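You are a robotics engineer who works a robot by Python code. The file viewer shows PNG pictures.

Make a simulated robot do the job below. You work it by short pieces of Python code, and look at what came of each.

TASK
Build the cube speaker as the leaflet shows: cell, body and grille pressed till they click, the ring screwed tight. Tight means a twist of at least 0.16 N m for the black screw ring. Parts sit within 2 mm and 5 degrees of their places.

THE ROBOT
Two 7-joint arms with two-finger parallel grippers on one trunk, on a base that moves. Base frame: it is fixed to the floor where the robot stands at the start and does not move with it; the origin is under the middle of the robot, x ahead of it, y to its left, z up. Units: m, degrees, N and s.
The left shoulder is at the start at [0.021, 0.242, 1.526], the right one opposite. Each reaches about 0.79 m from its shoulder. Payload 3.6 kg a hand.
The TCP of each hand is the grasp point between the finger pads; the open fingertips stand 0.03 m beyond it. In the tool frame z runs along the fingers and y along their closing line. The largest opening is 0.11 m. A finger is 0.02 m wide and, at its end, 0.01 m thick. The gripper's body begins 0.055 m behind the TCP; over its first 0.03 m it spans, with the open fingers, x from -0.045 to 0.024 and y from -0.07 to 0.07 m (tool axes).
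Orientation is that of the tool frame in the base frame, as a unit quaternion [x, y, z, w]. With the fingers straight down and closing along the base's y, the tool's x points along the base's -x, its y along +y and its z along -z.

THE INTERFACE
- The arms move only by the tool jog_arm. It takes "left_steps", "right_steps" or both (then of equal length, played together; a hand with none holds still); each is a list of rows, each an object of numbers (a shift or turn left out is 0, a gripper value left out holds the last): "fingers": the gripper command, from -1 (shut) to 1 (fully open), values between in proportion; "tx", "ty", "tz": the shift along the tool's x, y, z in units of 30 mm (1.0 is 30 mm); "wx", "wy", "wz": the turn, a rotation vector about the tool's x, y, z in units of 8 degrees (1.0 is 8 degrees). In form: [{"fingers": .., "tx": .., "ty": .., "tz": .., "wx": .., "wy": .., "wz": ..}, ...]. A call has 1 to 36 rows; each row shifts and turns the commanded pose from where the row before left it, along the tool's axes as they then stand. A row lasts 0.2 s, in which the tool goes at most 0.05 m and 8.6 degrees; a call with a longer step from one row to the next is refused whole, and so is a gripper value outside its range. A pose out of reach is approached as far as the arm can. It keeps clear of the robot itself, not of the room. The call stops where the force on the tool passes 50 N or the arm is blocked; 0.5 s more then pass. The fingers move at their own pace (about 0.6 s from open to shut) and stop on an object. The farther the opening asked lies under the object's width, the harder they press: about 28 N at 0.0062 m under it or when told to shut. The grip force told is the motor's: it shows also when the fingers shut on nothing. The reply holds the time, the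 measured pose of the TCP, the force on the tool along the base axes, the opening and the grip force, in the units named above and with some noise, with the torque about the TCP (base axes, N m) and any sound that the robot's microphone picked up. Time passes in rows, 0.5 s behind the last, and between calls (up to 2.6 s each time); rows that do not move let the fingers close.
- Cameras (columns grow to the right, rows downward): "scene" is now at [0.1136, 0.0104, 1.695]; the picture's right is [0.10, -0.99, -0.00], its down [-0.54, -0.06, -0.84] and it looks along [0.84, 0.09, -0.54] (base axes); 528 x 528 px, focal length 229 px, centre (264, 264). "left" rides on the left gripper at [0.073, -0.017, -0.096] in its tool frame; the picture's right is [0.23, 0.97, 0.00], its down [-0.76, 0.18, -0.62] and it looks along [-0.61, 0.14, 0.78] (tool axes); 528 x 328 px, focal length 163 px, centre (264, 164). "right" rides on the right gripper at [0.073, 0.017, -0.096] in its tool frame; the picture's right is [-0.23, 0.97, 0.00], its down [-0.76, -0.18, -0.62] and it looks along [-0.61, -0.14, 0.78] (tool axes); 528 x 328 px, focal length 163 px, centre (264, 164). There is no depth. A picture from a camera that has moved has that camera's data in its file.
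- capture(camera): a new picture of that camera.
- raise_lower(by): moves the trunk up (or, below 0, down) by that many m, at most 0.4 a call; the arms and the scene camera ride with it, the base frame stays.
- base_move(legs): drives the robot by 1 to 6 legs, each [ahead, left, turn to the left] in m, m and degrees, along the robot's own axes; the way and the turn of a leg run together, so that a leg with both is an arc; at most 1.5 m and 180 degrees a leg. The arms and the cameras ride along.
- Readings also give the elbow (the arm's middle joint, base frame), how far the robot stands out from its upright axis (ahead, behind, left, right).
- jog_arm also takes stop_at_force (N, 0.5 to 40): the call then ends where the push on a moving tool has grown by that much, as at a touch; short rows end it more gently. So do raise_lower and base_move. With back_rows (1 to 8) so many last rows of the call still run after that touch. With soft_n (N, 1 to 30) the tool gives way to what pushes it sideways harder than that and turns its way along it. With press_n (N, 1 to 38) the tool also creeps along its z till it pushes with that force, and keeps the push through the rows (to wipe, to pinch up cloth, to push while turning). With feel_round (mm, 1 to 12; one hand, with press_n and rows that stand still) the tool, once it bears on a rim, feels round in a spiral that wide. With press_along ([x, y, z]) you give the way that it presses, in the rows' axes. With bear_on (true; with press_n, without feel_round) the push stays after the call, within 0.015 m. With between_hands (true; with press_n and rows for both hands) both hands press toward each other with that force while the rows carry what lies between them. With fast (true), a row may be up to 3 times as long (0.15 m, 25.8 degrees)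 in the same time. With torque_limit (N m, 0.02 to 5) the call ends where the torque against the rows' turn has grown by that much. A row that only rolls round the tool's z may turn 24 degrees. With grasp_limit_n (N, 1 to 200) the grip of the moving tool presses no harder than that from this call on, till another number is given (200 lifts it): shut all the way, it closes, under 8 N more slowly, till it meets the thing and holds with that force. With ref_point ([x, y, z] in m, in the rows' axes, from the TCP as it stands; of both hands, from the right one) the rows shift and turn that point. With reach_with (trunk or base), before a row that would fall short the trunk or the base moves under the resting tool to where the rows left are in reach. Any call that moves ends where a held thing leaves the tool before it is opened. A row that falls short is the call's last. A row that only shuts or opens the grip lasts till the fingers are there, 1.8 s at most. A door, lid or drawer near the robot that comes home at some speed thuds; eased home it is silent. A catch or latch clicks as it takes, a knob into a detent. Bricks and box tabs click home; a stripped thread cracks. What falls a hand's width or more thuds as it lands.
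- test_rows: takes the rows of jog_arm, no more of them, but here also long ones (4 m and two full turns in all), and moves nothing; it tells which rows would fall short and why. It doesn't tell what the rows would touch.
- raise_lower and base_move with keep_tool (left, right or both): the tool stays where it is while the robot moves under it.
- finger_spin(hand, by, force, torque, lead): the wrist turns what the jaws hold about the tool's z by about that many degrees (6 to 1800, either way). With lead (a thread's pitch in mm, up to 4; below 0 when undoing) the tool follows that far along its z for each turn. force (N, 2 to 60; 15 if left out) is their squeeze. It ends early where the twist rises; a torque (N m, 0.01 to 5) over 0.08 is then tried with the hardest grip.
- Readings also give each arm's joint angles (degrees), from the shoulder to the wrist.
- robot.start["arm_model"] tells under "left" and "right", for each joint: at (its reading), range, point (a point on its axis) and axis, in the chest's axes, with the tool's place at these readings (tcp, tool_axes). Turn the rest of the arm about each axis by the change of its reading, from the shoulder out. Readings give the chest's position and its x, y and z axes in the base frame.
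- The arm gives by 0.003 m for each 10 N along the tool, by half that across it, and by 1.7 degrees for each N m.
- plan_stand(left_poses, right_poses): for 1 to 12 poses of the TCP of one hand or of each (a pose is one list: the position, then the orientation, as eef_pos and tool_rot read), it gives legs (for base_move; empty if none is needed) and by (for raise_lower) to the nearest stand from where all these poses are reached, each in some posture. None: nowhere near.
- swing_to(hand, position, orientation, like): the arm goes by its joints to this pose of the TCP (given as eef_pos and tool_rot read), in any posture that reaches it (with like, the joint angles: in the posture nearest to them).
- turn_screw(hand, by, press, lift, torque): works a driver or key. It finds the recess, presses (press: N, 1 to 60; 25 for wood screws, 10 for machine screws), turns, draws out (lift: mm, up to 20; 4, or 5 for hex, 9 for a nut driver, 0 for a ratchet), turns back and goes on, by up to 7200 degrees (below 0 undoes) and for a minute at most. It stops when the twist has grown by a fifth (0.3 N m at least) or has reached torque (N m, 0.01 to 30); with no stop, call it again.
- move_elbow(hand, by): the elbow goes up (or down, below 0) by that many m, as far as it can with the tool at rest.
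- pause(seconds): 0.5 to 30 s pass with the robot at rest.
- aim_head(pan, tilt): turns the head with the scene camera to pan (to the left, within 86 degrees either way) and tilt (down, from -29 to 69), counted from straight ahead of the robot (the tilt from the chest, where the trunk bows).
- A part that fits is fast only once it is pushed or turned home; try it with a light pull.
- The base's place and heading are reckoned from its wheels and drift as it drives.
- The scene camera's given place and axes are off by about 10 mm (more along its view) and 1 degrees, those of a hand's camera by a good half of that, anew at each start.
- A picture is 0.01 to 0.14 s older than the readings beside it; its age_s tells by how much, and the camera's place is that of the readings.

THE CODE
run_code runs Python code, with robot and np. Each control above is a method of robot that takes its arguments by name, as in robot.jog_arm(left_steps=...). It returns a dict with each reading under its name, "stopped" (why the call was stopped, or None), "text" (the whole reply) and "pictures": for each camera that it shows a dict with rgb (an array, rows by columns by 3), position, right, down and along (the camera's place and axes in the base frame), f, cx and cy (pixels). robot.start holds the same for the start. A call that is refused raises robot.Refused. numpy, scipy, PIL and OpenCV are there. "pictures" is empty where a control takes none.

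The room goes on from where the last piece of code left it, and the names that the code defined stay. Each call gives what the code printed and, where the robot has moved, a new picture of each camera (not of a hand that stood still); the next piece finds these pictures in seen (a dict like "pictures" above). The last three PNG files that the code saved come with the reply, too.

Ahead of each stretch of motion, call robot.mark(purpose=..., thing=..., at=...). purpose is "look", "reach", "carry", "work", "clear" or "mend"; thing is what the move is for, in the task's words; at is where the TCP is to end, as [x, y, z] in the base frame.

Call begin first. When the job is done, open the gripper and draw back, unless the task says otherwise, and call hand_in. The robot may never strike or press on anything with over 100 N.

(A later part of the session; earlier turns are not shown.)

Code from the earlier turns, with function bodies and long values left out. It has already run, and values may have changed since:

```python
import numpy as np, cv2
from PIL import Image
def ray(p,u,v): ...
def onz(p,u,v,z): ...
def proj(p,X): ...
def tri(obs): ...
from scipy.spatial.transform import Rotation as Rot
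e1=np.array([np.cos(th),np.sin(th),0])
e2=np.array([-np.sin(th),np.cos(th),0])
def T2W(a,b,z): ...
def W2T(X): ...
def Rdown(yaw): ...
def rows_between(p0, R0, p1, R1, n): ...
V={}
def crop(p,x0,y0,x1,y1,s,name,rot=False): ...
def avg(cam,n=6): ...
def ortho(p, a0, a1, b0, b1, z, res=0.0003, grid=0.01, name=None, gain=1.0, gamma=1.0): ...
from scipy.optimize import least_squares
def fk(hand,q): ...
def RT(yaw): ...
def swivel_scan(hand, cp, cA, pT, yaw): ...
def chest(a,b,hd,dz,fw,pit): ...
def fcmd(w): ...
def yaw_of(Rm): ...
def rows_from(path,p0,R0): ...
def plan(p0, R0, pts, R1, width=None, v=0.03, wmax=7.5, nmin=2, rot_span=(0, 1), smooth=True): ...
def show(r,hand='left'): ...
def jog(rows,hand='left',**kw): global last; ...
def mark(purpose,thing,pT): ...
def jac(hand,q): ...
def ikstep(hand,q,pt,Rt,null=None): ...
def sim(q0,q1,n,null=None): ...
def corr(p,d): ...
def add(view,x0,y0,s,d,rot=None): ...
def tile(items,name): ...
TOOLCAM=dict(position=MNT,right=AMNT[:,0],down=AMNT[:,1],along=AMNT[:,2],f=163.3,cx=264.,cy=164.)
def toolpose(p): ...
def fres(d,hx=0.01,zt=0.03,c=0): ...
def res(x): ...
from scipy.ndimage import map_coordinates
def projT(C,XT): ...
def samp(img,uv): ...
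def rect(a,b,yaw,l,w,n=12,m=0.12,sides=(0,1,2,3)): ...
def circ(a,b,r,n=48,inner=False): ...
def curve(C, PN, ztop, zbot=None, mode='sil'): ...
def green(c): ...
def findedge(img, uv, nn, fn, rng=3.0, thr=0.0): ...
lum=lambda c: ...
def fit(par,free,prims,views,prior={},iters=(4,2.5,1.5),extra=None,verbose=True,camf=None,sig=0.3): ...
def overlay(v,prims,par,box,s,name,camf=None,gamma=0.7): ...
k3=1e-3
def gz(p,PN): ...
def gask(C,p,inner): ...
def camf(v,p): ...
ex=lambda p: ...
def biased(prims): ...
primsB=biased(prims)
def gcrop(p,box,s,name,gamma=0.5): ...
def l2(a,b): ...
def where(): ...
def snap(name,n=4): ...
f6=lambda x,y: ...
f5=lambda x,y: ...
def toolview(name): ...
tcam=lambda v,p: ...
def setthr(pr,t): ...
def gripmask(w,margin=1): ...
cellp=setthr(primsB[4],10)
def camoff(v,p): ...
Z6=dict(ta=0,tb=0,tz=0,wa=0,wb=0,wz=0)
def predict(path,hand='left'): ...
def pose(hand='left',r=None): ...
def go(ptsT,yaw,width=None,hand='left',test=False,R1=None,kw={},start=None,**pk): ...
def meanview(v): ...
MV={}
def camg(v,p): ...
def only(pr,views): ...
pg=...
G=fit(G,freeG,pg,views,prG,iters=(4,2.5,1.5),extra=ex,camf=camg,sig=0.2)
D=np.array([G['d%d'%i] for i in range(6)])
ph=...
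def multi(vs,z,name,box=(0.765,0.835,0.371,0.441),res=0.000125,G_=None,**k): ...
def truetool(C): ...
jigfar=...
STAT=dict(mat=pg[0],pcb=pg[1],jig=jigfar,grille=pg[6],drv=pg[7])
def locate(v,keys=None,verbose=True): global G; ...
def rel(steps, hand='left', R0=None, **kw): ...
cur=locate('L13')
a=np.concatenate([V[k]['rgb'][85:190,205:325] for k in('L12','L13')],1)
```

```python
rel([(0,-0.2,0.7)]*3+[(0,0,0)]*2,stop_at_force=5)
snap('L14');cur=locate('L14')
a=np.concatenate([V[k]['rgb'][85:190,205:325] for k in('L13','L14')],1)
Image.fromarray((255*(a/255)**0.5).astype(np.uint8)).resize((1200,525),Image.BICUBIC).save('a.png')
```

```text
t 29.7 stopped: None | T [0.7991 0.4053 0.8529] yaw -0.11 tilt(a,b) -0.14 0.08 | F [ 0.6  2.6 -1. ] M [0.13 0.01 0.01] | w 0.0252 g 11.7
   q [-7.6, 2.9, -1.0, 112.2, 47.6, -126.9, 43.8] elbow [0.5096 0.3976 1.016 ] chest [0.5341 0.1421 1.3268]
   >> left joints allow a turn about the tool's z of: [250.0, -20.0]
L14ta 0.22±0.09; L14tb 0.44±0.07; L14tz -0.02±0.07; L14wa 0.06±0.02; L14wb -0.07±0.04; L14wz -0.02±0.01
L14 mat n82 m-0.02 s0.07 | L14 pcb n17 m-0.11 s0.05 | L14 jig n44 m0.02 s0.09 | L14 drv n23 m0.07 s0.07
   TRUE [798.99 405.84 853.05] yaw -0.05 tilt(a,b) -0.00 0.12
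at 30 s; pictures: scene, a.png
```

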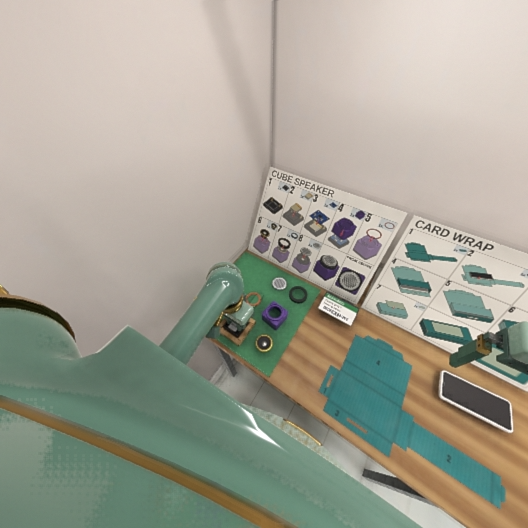

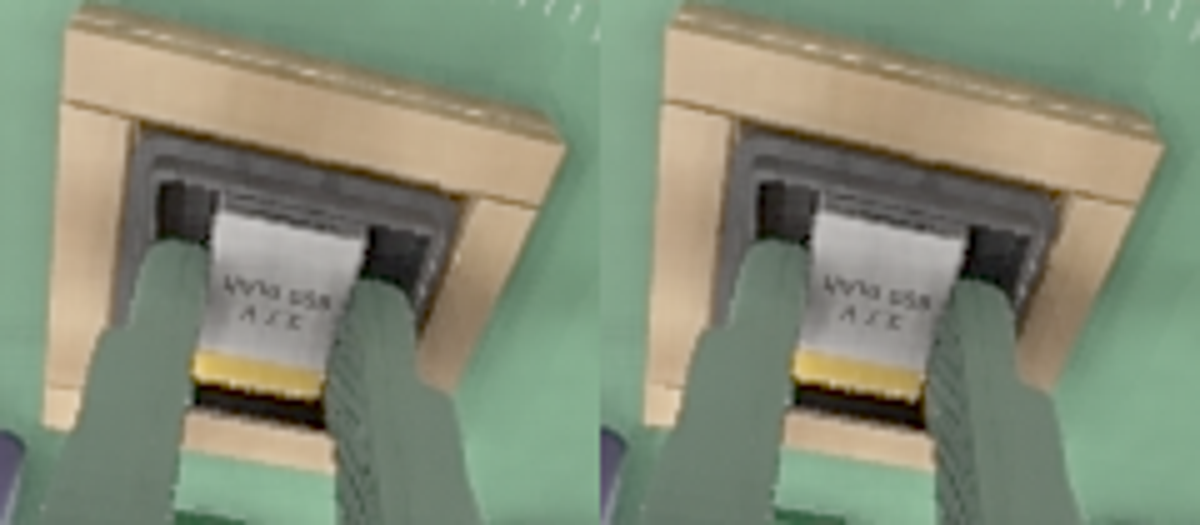

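```python
def shift(v0,v1,box):
    x0,y0,x1,y1=box
    a=np.log(lum(V[v0]['rgb'])+10);b=np.log(lum(V[v1]['rgb'])+10)
    from scipy.ndimage import gaussian_filter
    a=gaussian_filter(a,0.7);b=gaussian_filter(b,0.7)
    yy,xx=np.mgrid[y0:y1,x0:x1]
    f=lambda d:(map_coordinates(b,[yy+d[1],xx+d[0]],order=3)+d[2]-a[yy,xx]).ravel()
    return least_squares(f,[0.01,0.01,0]).x[:2].round(2)
for n,box in dict(cell=(252,140,275,152),baseNR=(234,114,247,128),baseNL=(279,125,291,136),basemid=(252,119,278,126),jigNR=(214,84,230,98),jigNL=(305,108,322,120),drv=(108,95,175,150)).items():
    print(n,shift('L13','L14',box))
```

```text
cell [0.02 0.  ]
baseNR [ 0.08 -0.04]
baseNL [ 0.03 -0.04]
basemid [-0.12 -0.04]
jigNR [ 0.16 -0.21]
jigNL [-0.36 -0.29]
drv [ 0.56 -0.25]
at 30 s; pictures: none, as the robot has not moved
```

```python
mark('clear','cell',(0.799,0.4062,0.858))
rel([(0,0.6,-1.1),(0,0,0,0,0.0284),(0,0,0)])
snap('L15');cur=locate('L15')
gcrop(V['L15'],(205,85,325,190),9,'a.png',0.5)
```

```text
t 30.4 stopped: None | T [0.7995 0.4052 0.8527] yaw -0.00 tilt(a,b) -0.17 0.19 | F [-0.8  2.9  0.6] M [ 0.05  0.03 -0.02] | w 0.027 g 0.1
   q [-7.4, 2.9, -1.1, 111.9, 47.6, -127.0, 43.8] elbow [0.5086 0.3967 1.0152] chest [0.5337 0.142  1.3268]
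   >> left joints allow a turn about the tool's z of: [250.0, -20.0]
L15ta 0.48±0.09; L15tb 0.40±0.07; L15tz -0.11±0.07; L15wa 0.01±0.02; L15wb -0.02±0.04; L15wz -0.07±0.01
L15 mat n82 m-0.02 s0.06 | L15 pcb n17 m-0.10 s0.05 | L15 jig n44 m0.01 s0.12 | L15 drv n23 m0.06 s0.09
   TRUE [799.34 405.77 852.87] yaw -0.08 tilt(a,b) -0.06 0.24
at 30 s; pictures: scene, a.png
```

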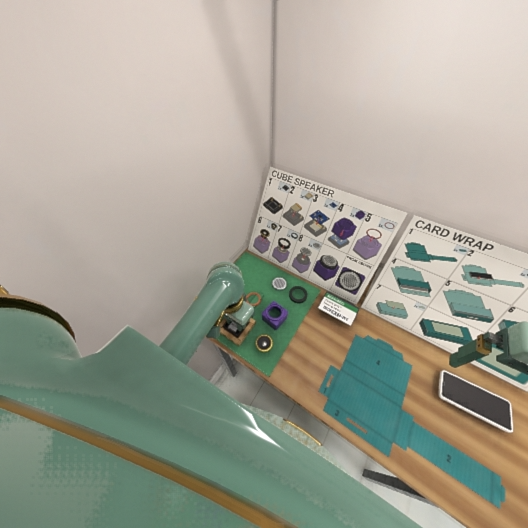

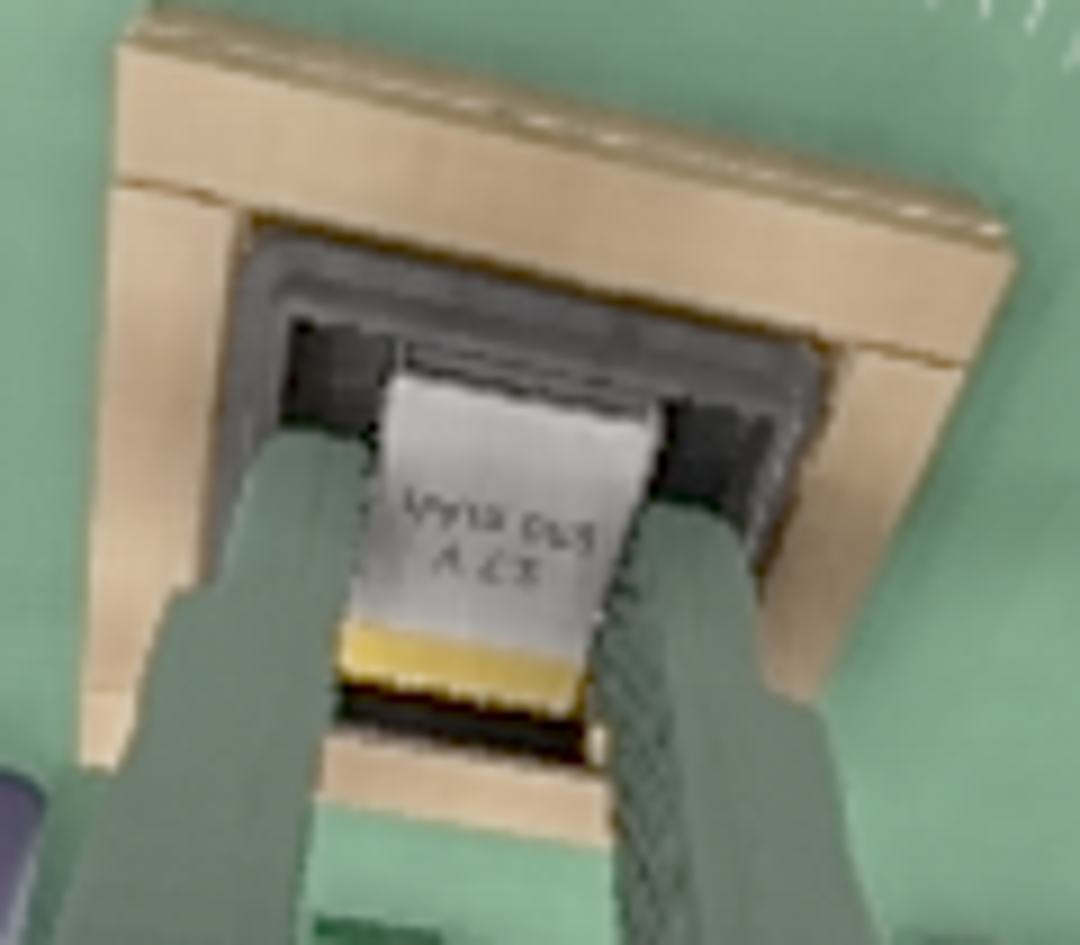

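```python
rel([(0,0.6,0.8),(0,0.2,1.5),(0,0,2),(0,0,2)])
snap('L16');cur=locate('L16')
gcrop(V['L16'],(205,80,325,185),9,'a.png',0.5)
```

```text
t 31.5 stopped: None | T [0.7995 0.4064 0.8584] yaw -0.11 tilt(a,b) -0.11 -0.03 | F [-0.   0.8 -0.2] M [-0.   -0.04  0.02] | w 0.027 g 0.0
   q [-7.2, 2.2, -0.3, 113.0, 48.6, -129.1, 44.3] elbow [0.5131 0.3954 1.0164] chest [0.534  0.1416 1.3268]
   >> left joints allow a turn about the tool's z of: [250.0, -20.0]
L16ta 0.53±0.09; L16tb 0.03±0.07; L16tz 0.33±0.07; L16wa 0.06±0.02; L16wb -0.04±0.03; L16wz 0.07±0.01
L16 mat n84 m-0.01 s0.06 | L16 pcb n19 m-0.08 s0.04 | L16 jig n46 m0.01 s0.10 | L16 drv n23 m0.05 s0.08
   TRUE [799.77 406.14 859.17] yaw -0.07 tilt(a,b) -0.01 0.07
at 32 s; pictures: scene, left, a.png
```

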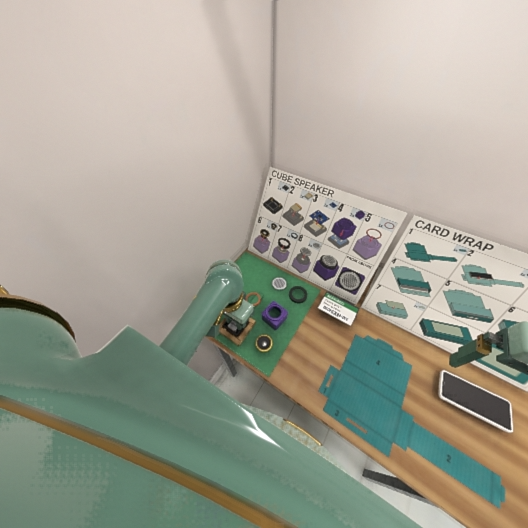

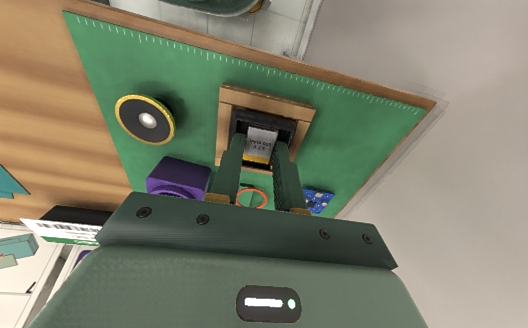

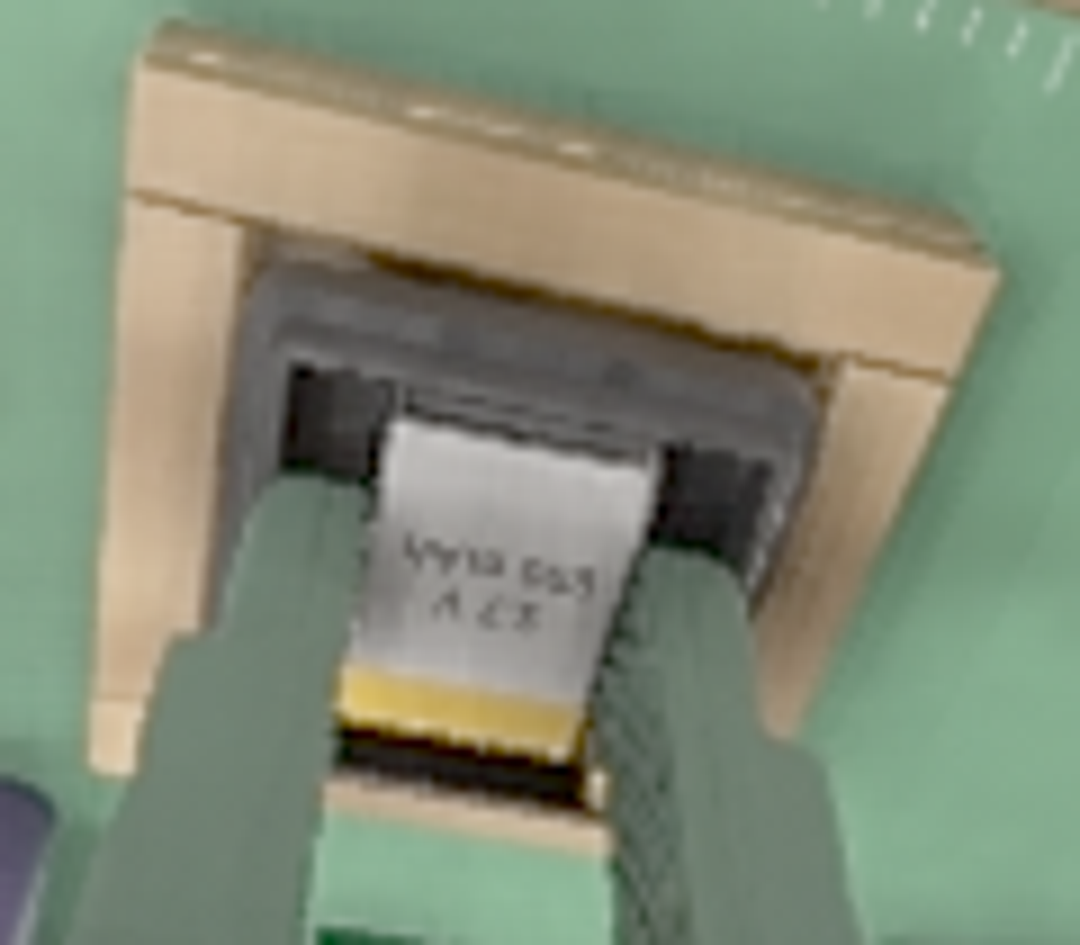

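```python
mark('mend','base',(0.7992,0.4062,0.852))
rel([(-0.4,0,-1.0)]+[(0,0,-1.5)]*3+[(0,0,-0.8)]*4,stop_at_force=4)
jog([dict(fingers=fcmd(0.0263)),{},{}])
snap('L17');cur=locate('L17')
gcrop(V['L17'],(205,85,325,190),9,'a.png',0.5)
```

```text
t 33.7 stopped: stopped in row 8 (left hand): the force on the tool changed by as much as was asked; the commanded pose now lies on the row's line, as far along as the tool got | T [0.7998 0.4066 0.8536] yaw -0.11 tilt(a,b) -0.11 -0.03 | F [-0.6  0.4  0.9] M [ 0.04  0.06 -0.03] | w 0.027 g 0.1
   q [-7.4, 2.9, -0.9, 111.9, 47.7, -127.0, 43.6] elbow [0.5115 0.3983 1.0148] chest [0.5344 0.1421 1.326 ]
   >> left joints allow a turn about the tool's z of: [250.0, -20.0]
   >> stopped in row 8 (left hand): the force on the tool changed by as much as was asked; the commanded pose now lies on the row's line, as far along as the tool got
t 34.9 stopped: None | T [0.7999 0.4069 0.8535] yaw -0.11 tilt(a,b) -0.25 0.05 | F [-0.3  0.4  1.5] M [ 0.01  0.03 -0.02] | w 0.0261 g 3.1
   q [-7.4, 2.8, -0.9, 111.9, 47.7, -127.1, 43.7] elbow [0.5115 0.3983 1.0148] chest [0.5345 0.1422 1.326 ]
   >> left joints allow a turn about the tool's z of: [250.0, -20.0]
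L17ta -0.11±0.09; L17tb 0.13±0.07; L17tz -0.32±0.07; L17wa 0.08±0.02; L17wb -0.03±0.04; L17wz -0.01±0.01
L17 mat n82 m-0.01 s0.07 | L17 pcb n16 m-0.09 s0.07 | L17 jig n43 m0.02 s0.09 | L17 drv n23 m0.08 s0.04
   TRUE [799.45 406.26 852.77] yaw -0.08 tilt(a,b) -0.16 0.12
at 35 s; pictures: scene, left, a.png
```

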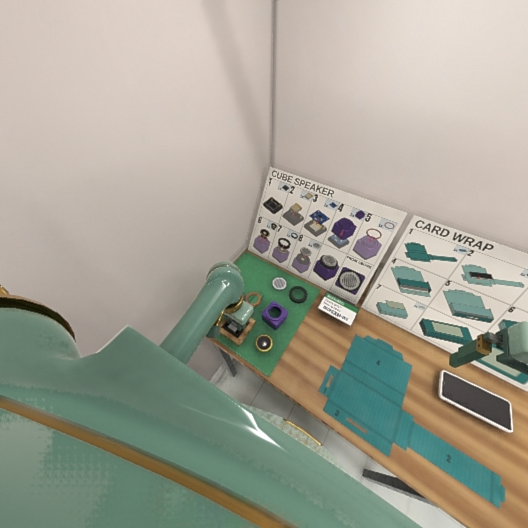

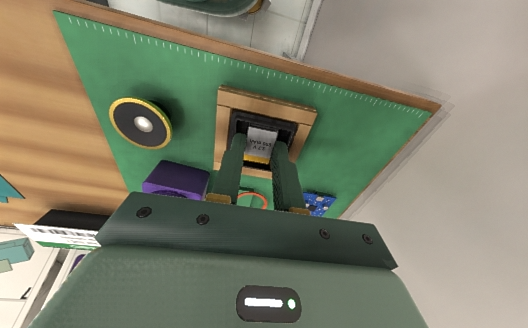

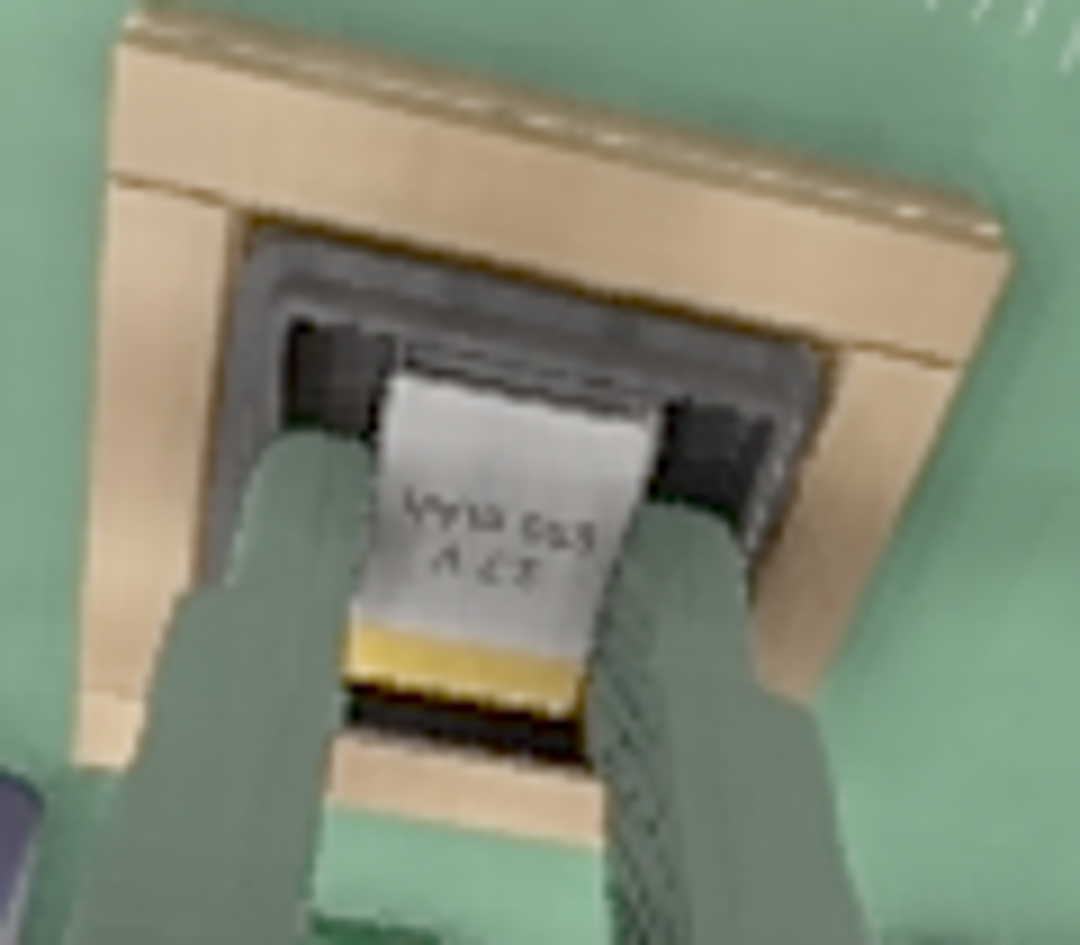

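```python
jog([dict(fingers=fcmd(0.0268)),{},{}])
```

```text
t 36.2 stopped: None | T [0.7996 0.4066 0.8531] yaw -0.00 tilt(a,b) -0.05 -0.25 | F [ 1.2 -0.8  0.6] M [-0.08 -0.01  0.01] | w 0.0261 g 2.1
   q [-7.4, 2.9, -0.6, 111.9, 48.1, -126.9, 43.4] elbow [0.513  0.398  1.0151] chest [0.5346 0.142  1.326 ]
   >> left joints allow a turn about the tool's z of: [250.0, -20.0]
at 36 s; pictures: scene
```

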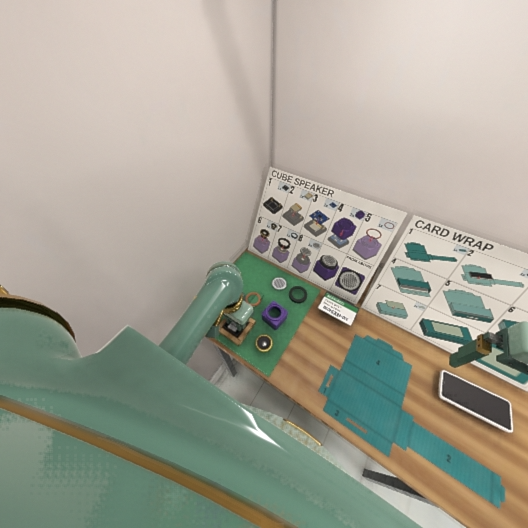

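```python
jog([dict(fingers=fcmd(0.0276)),{},{}])
snap('L18')
for n,box in dict(fingL=(228,133,248,148),fingR=(275,139,292,152),cell=(252,140,275,152),baseNR=(234,114,247,128),jigNR=(214,84,230,98)).items():
    print(n,shift('L17','L18',box),shift('L17','L15',box),shift('L17','L13',box))
```

```text
t 37.2 stopped: None | T [0.7996 0.4066 0.8532] yaw -0.11 tilt(a,b) 0.25 -0.05 | F [-0.4  0.6  1.8] M [-0.1   0.05  0.02] | w 0.0248 g 20.5
   q [-7.6, 3.1, -0.9, 112.1, 47.7, -126.4, 43.4] elbow [0.5087 0.3965 1.0167] chest [0.5345 0.1421 1.326 ]
   >> left joints allow a turn about the tool's z of: [250.0, -20.0]
fingL [0.14 0.15] [0.11 0.13] [0.14 0.1 ]
fingR [-0.11  0.12] [ 0.23 -0.09] [0.26 0.18]
cell [ 0.  -0.1] [-0.12 -0.04] [-0.06  0.61]
baseNR [0.21 0.01] [0.27 0.04] [-0.12  0.72]
jigNR [-0.51 -0.08] [0.33 0.13] [0.41 0.76]
at 37 s; pictures: scene
```

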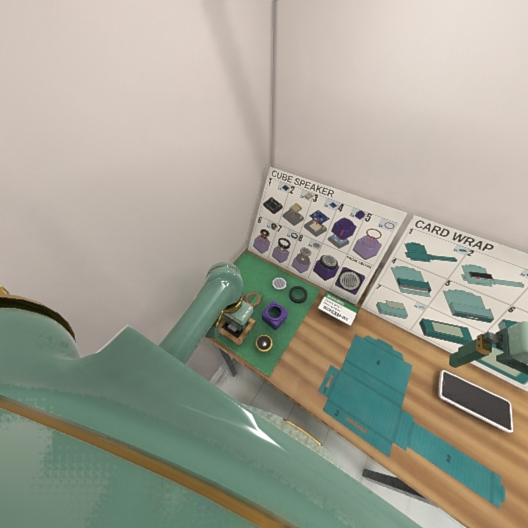

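```python
last=robot.pause(seconds=1.0);show(last);print(fcmd(0.0276),fcmd(0.0268),fcmd(0.0284))
snap('L19')
for n,box in dict(fingL=(228,133,248,148),fingR=(275,139,292,152),cell=(252,140,275,152),baseNR=(234,114,247,128),jigNR=(214,84,230,98)).items():
    print(n,shift('L18','L19',box))
a=np.concatenate([V[k]['rgb'][110:225,190:335] for k in('L15','L17','L19')],1)
Image.fromarray((255*(a/255)**0.5).astype(np.uint8)).resize((1305,345),Image.BICUBIC).save('a.png')
```

```text
t 38.2 stopped: None | T [0.7999 0.4065 0.8527] yaw -0.11 tilt(a,b) 0.14 -0.08 | F [-0.4 -0.5  0.3] M [ 0.02 -0.03  0.01] | w 0.0263 g 0.1
   q [-7.5, 3.0, -0.8, 111.9, 47.8, -126.6, 43.4] elbow [0.5105 0.3982 1.0138] chest [0.5345 0.1421 1.326 ]
-0.49818181818181817 -0.5127272727272727 -0.48363636363636364
fingL [-0.02  0.04]
fingR [ 0.3  -0.08]
cell [0.09 0.08]
baseNR [-0.11 -0.18]
jigNR [ 0.13 -0.26]
at 38 s; pictures: scene, a.png
```

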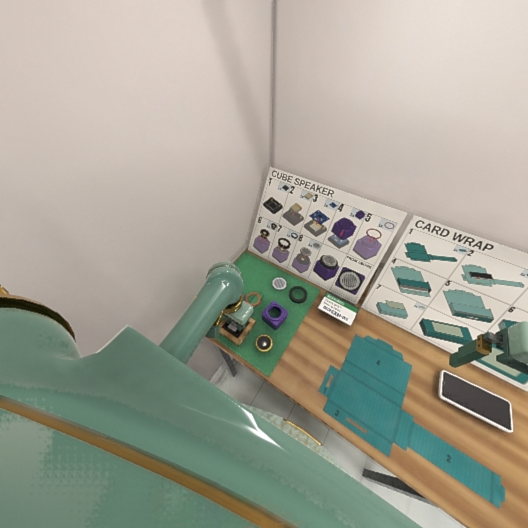

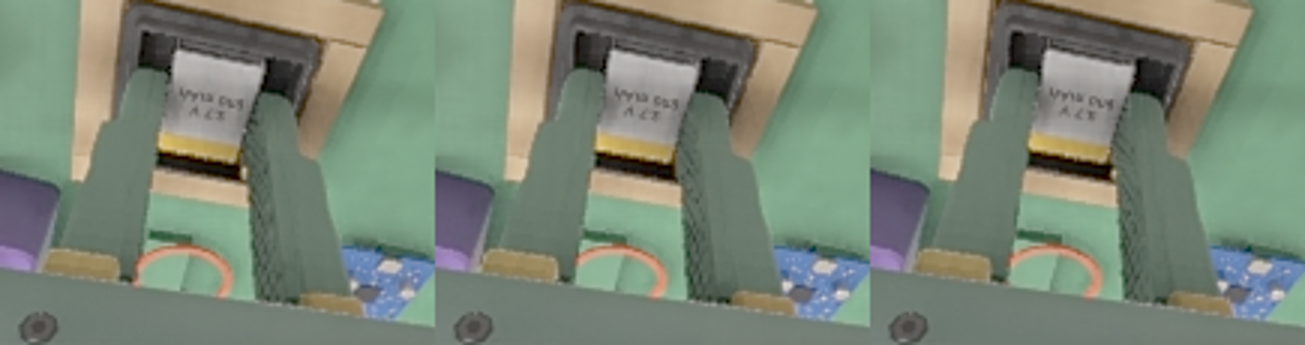

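```python
mark('clear','cell',(0.7995,0.4062,0.857))
rel([(0,0,1.0),(0,0,1.7),(0,0,1.8)])
snap('L20');cur=locate('L20')
for n,box in dict(cell=(252,140,275,152),baseNR=(234,114,247,128),jigNR=(214,84,230,98)).items():
    print(n,shift('L19','L20',box))
gcrop(V['L20'],(205,80,325,185),9,'a.png',0.5)
```

```text
t 39.8 stopped: None | T [0.7998 0.4068 0.8559] yaw -0.00 tilt(a,b) 0.11 0.03 | F [ 0.3 -0.7 -0.3] M [ 0.    0.01 -0.01] | w 0.0276 g 0.1
   q [-7.5, 2.4, -0.6, 112.8, 48.1, -128.1, 43.9] elbow [0.5119 0.3944 1.0116] chest [0.5346 0.1424 1.326 ]
   >> left joints allow a turn about the tool's z of: [250.0, -20.0]
L20ta -0.49±0.09; L20tb -0.21±0.07; L20tz 0.36±0.07; L20wa 0.05±0.02; L20wb 0.01±0.04; L20wz -0.08±0.01
L20 mat n82 m-0.02 s0.06 | L20 pcb n17 m-0.07 s0.09 | L20 jig n43 m0.02 s0.11 | L20 drv n23 m0.04 s0.06
   TRUE [798.93 405.93 856.74] yaw -0.15 tilt(a,b) 0.06 0.09
cell [-0.14 -0.18]
baseNR [0.12 0.01]
jigNR [ 1.81 -0.21]
at 40 s; pictures: scene, left, a.png
```

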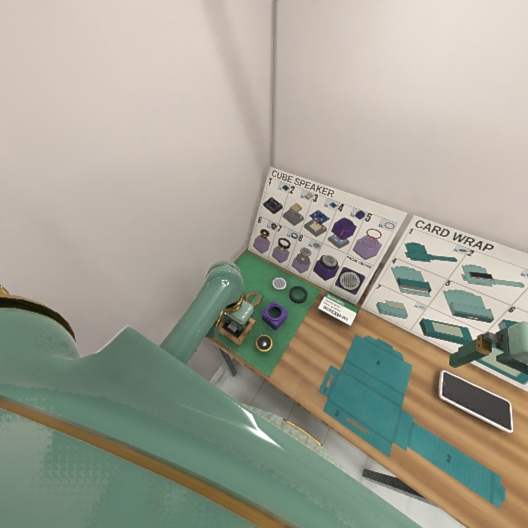

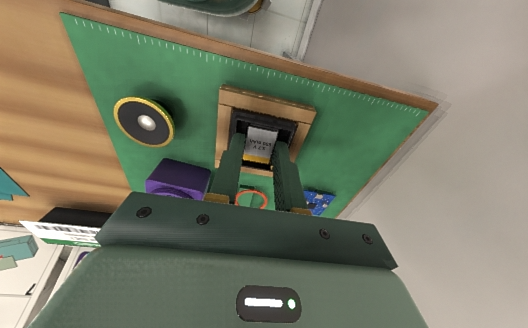

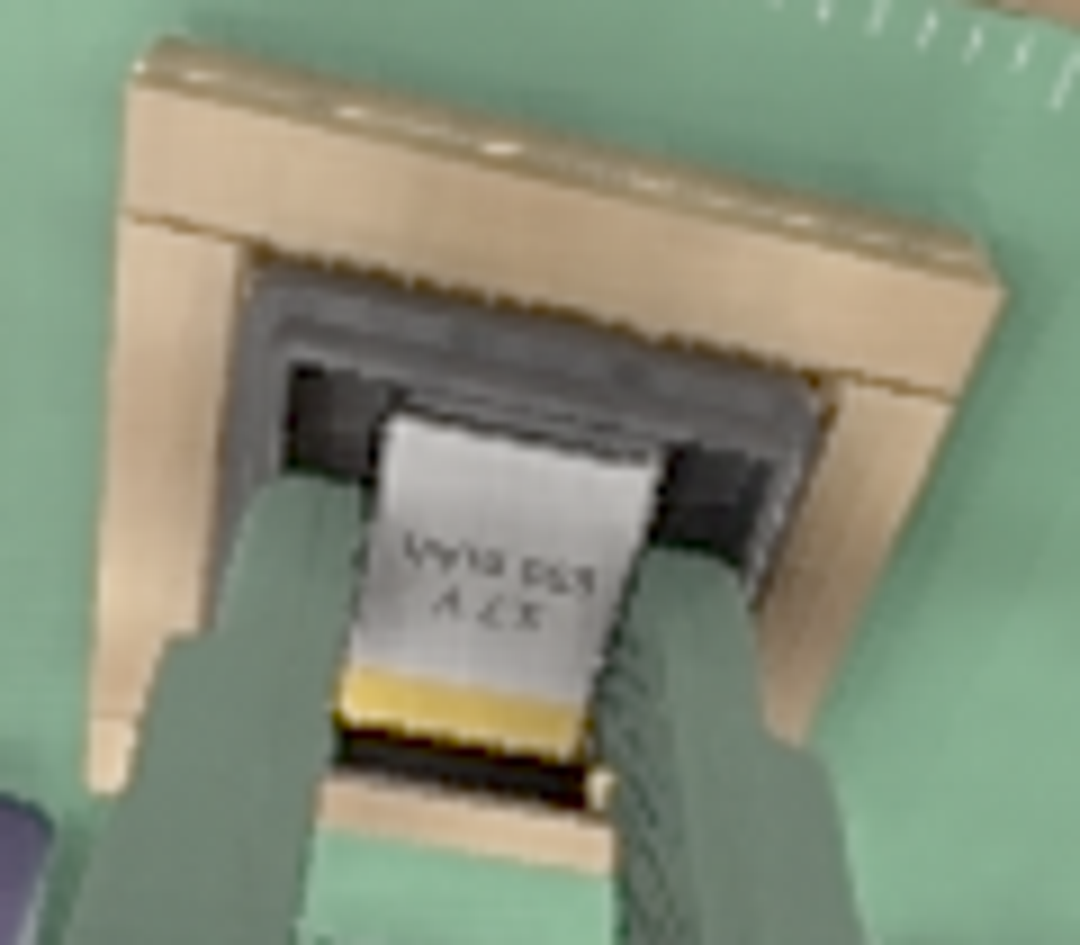

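```python
mark('mend','base',(0.799,0.406,0.8567))
jog([dict(fingers=fcmd(0.0263)),{},{},{},{},{}])
snap('L21');cur=locate('L21')
for n,box in dict(cell=(252,140,275,152),baseNR=(234,114,247,128),jigNR=(214,84,230,98)).items():
    print(n,shift('L20','L21',box))
gcrop(V['L21'],(205,80,325,185),9,'a.png',0.5)
```

```text
t 41.6 stopped: None | T [0.7978 0.4064 0.8568] yaw -0.00 tilt(a,b) 0.11 0.03 | F [ 0.  -1.2 -0.1] M [ 0.    0.   -0.02] | w 0.0265 g 0.1
   q [-7.6, 2.4, -0.5, 113.0, 48.1, -128.3, 43.9] elbow [0.5119 0.3944 1.0116] chest [0.5345 0.1421 1.326 ]
   >> left joints allow a turn about the tool's z of: [250.0, -20.0]
L21ta 0.49±0.09; L21tb -0.26±0.07; L21tz 0.64±0.07; L21wa 0.06±0.02; L21wb 0.02±0.04; L21wz -0.10±0.01
L21 mat n82 m-0.02 s0.07 | L21 pcb n17 m-0.06 s0.08 | L21 jig n44 m0.04 s0.10 | L21 drv n23 m0.04 s0.05
   TRUE [798.21 405.79 857.35] yaw -0.13 tilt(a,b) 0.05 0.10
cell [-0.03 -2.06]
baseNR [ 0.96 -1.4 ]
jigNR [0.11 0.61]
at 42 s; pictures: scene, a.png
```

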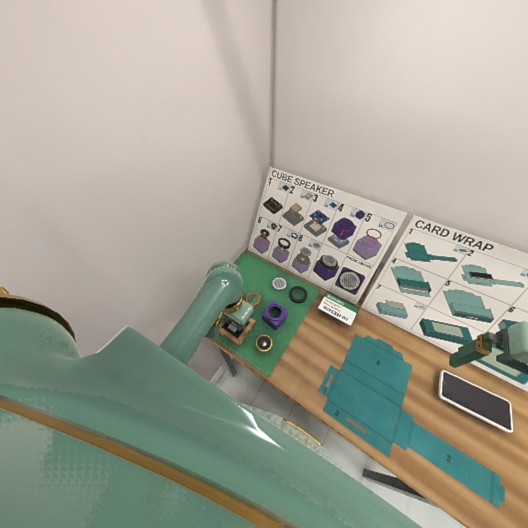

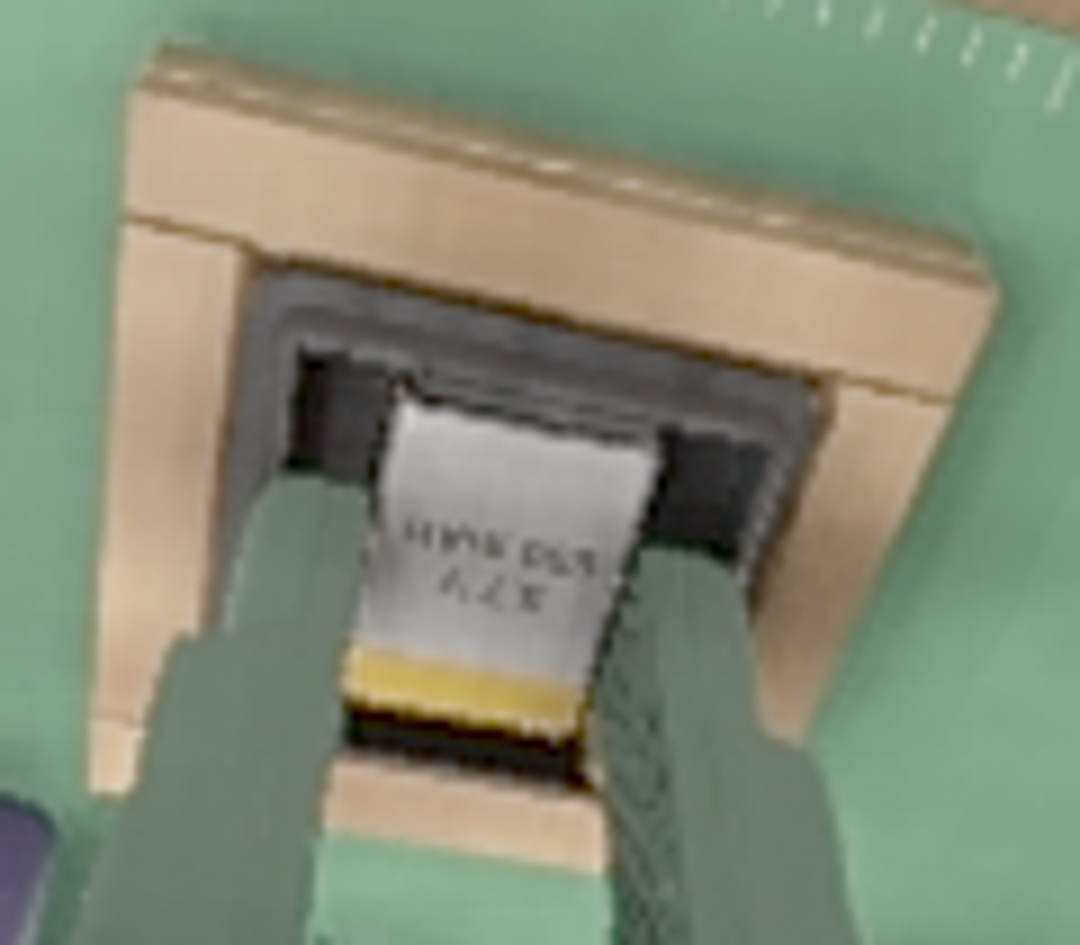

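```python
mark('reach','board',(0.887,0.5019,0.8386))
p0,R0=cur
path=plan(p0,R0,[T2W(*p) for p in [(0.799,0.407,0.874),(0.82,0.43,0.885),(0.875,0.489,0.882),(0.887,0.5019,0.862)]],RT(-1.27),0.062,v=0.025)
path=[(p,Rn,(None if i<1 else f)) for i,(p,Rn,f) in enumerate(path)]
print([W2T(p).round(3) for p,_,_ in path[:3]]);assert predict(path)<0.515
jog(rows_from(path,p0,R0))
snap('L22');cur=locate('L22',['mat','pcb','jig','grille'])
overlay('L22',[STAT[k] for k in ('mat','pcb','jig','grille')],G,(150,40,380,200),5,'a.png',camg);
```

```text
[array([0.799, 0.407, 0.868]), array([0.805, 0.413, 0.877]), array([0.817, 0.427, 0.884])]
pred elbow max b 0.450 end [0.6033 0.4504 1.0254] q end [  10.   11.    6.   93.   54. -126.   34.] qmin [  -7.    0.    0.   93.   49. -138.   34.] qmax [  10.   11.    8.  115.   57. -126.   45.]
t 43.9 stopped: None | T [0.887  0.5032 0.8616] yaw -1.17 tilt(a,b) -0.22 -0.06 | F [ 0.4 -0.1 -0.1] M [-0.02 -0.02  0.01] | w 0.0614 g 0.0
   q [10.4, 10.6, 7.1, 92.2, 54.2, -126.1, 33.4] elbow [0.6059 0.4489 1.0252] chest [0.5346 0.1423 1.326 ]
   >> left joints allow a turn about the tool's z of: [220.0, -90.0]
L22ta 0.76±0.10; L22tb 0.14±0.10; L22tz -0.37±0.06; L22wa -0.00±0.03; L22wb -0.03±0.03; L22wz 0.03±0.02
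L22 mat n37 m-0.01 s0.04 | L22 pcb n53 m-0.06 s0.09 | L22 jig n39 m-0.02 s0.05
   TRUE [887.08 503.51 861.68] yaw -1.14 tilt(a,b) -0.18 -0.06
at 44 s; pictures: scene, left, a.png
```

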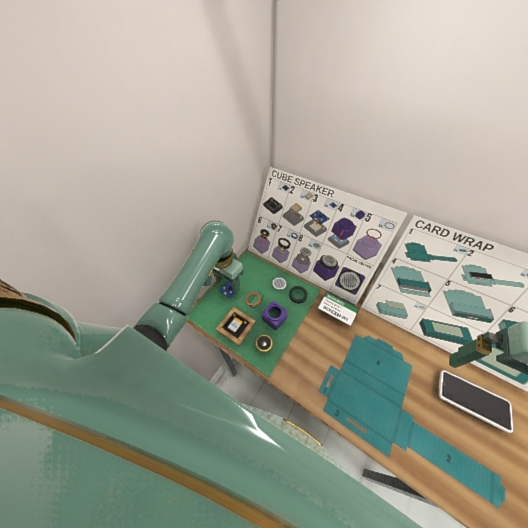

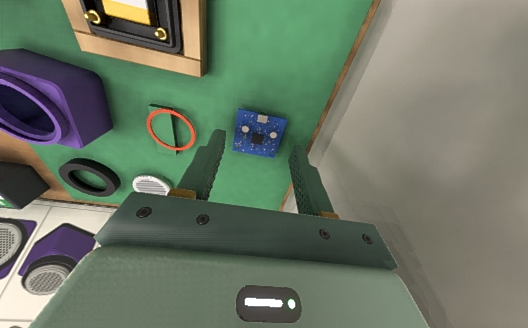

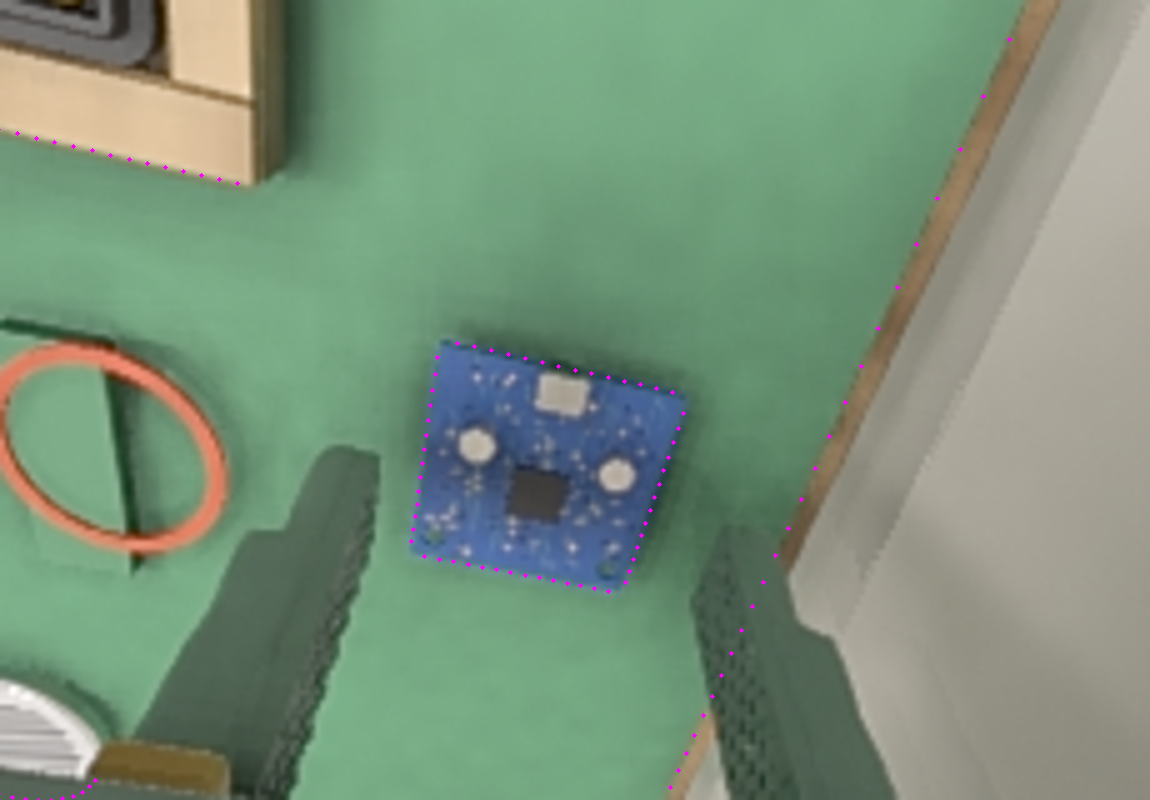

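```python
go((0.887,0.5021,0.8388),-1.27,0.058,start=cur,v=0.01,nmin=3)
snap('L23');cur=locate('L23',['mat','pcb','jig'])
gcrop(V['L23'],(200,90,330,190),8,'a.png',0.7)
gcrop(V['L22'],(50,0,220,90),7,'b.png',0.55)
```

```text
pred elbow max b 0.454 end [0.6015 0.4541 1.0258] q end [  10.   12.    5.   88.   51. -119.   30.] qmin [  10.   11.    5.   88.   51. -124.   30.] qmax [  10.   12.    6.   91.   53. -119.   33.]
3 every row is in reach
t 45.0 stopped: None | T [0.8875 0.5007 0.8377] yaw -1.78 tilt(a,b) 0.33 0.09 | F [-0.2 -0.2 -0.1] M [-0.   -0.01  0.03] | w 0.0575 g 0.1
   q [9.8, 11.8, 4.5, 88.3, 50.8, -118.0, 30.0] elbow [0.604  0.455  1.0268] chest [0.5347 0.1421 1.326 ]
   >> left joints allow a turn about the tool's z of: [220.0, -100.0]
L23ta 0.41±0.09; L23tb 0.68±0.10; L23tz 0.66±0.05; L23wa 0.06±0.03; L23wb 0.05±0.03; L23wz 0.08±0.02
L23 mat n30 m0.01 s0.06 | L23 pcb n50 m-0.04 s0.12 | L23 jig n38 m-0.02 s0.06
   TRUE [888.02 500.82 838.18] yaw -1.68 tilt(a,b) 0.23 0.23
at 45 s; pictures: scene, left, a.png, b.png
```

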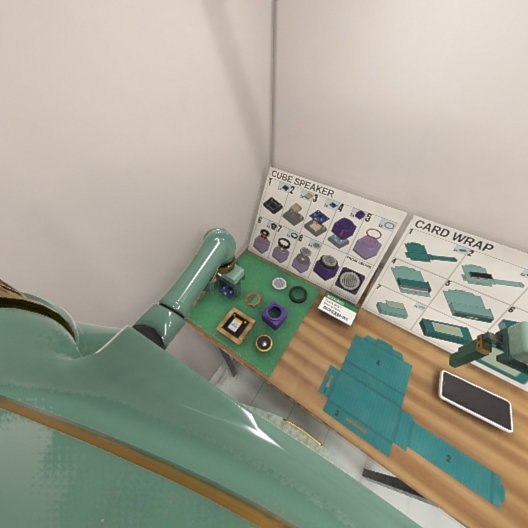

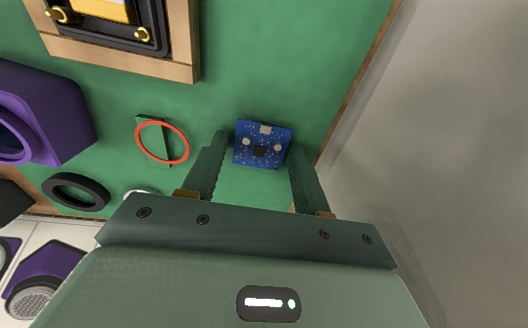

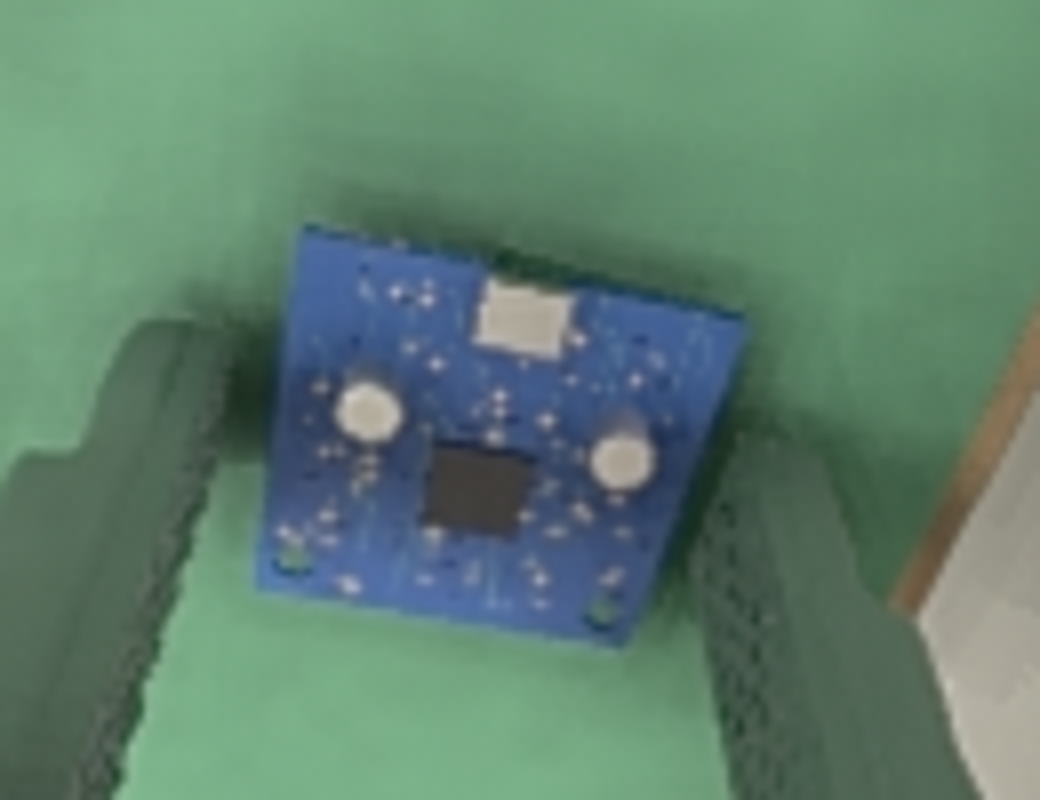

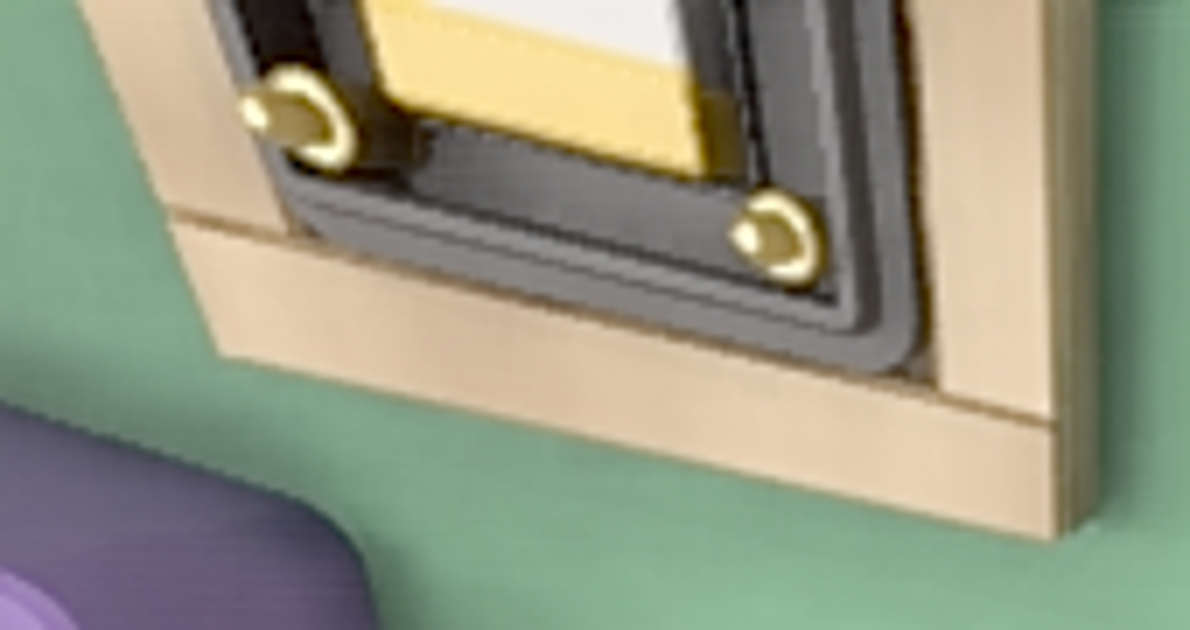

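```python
R0=cur[1];d=R0.inv().apply(T2W(0,0.0009,0.0003))/0.03
jog([dict(tx=float(d[0]),ty=float(d[1]),tz=float(d[2]),fingers=fcmd(0.054)),dict(fingers=-1.0),dict(fingers=-1.0)],grasp_limit_n=10)
snap('L24');cur=locate('L24',['mat','jig'])
pcbp=setthr(primsB[1],8)
pp=fit(dict(G,pa=-1,pb=0,py=0,pz=-26.3),['pa','pb','py','pz'],[pcbp],['L24'],iters=(3,2,1.5),camf=tcam,prior=dict(pz=(-26.3,0.7)))
overlay('L24',[pcbp],pp,(200,90,330,190),8,'a.png',tcam);
# pins: post tops and ledge
def bxy(p,da,db):
    c,s_=np.cos(np.radians(p['by'])),np.sin(np.radians(p['by']));return (p['ba']+c*da-s_*db)*k3,(p['bb']+s_*da+c*db)*k3
postp=biased([('post%d'%i,lambda C,p,v,s_=s_:curve(C,circ(*bxy(p,p['pd'],s_*p['pd']),p['pr']*k3,24),p['ptz']*k3,mode='top'),'nr',30) for i,s_ in enumerate((-1,1))])
B=dict(G,ba=799.5,bb=406.2,by=0,pd=19.2,pr=3.7,ptz=826.4,b_post=0.2)
B0=fit(B,['ba','bb','by','pd','pr','ptz'],postp,['L2','L5','L6'],iters=(2,1.5),camf=camg,prior=dict(by=(-0.17,0.3)))
B1=fit(B0,['ba','bb','by'],postp,['L22','L23','L24'],iters=(2,1.5),camf=camg)
im=[overlay(v,postp,b,box,7,None,camg) for v,b,box in (('L23',B1,(30,0,190,70)),('L22',B1,(60,0,220,70)))];Image.fromarray(np.concatenate(im,0)).save('b.png')
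```

```text
t 46.4 stopped: None | T [0.8884 0.5022 0.8382] yaw -1.78 tilt(a,b) 0.28 -0.16 | F [-0.1 -0.1  0.2] M [0.03 0.01 0.  ] | w 0.0478 g 8.2
   q [9.9, 11.9, 4.8, 88.1, 51.2, -118.0, 29.7] elbow [0.5976 0.453  1.0266] chest [0.5346 0.1422 1.326 ]
   >> left joints allow a turn about the tool's z of: [220.0, -100.0]
L24ta 0.06±0.10; L24tb -0.16±0.16; L24tz 0.03±0.05; L24wa 0.01±0.05; L24wb -0.00±0.04; L24wz 0.04±0.03
L24 mat n30 m-0.00 s0.04 | L24 jig n38 m0.00 s0.05
   TRUE [888.5  502.08 838.62] yaw -1.70 tilt(a,b) 0.27 -0.17
pa -0.70±0.18; pb 0.09±0.12; py 0.55±0.23; pz -27.26±0.28
L24 pcb n34 m-0.08 s0.10
ba 798.99±0.07; bb 406.17±0.07; by -0.12±0.09; pd 19.47±0.04; pr 3.09±0.03; ptz 826.01±0.07
L2 post0 n24 m0.09 s0.19 | L2 post1 n24 m0.17 s0.07 | L5 post0 n19 m0.04 s0.13 | L5 post1 n10 m-0.02 s0.11 | L6 post0 n17 m0.03 s0.15 | L6 post1 n18 m-0.14 s0.14
ba 799.04±0.02; bb 405.69±0.03; by -0.11±0.06
L22 post0 n20 m-0.11 s0.17 | L22 post1 n23 m0.03 s0.22 | L23 post0 n19 m-0.12 s0.22 | L23 post1 n22 m-0.05 s0.25 | L24 post0 n19 m-0.10 s0.22 | L24 post1 n23 m0.02 s0.25
at 46 s; pictures: scene, left, a.png, b.png
```

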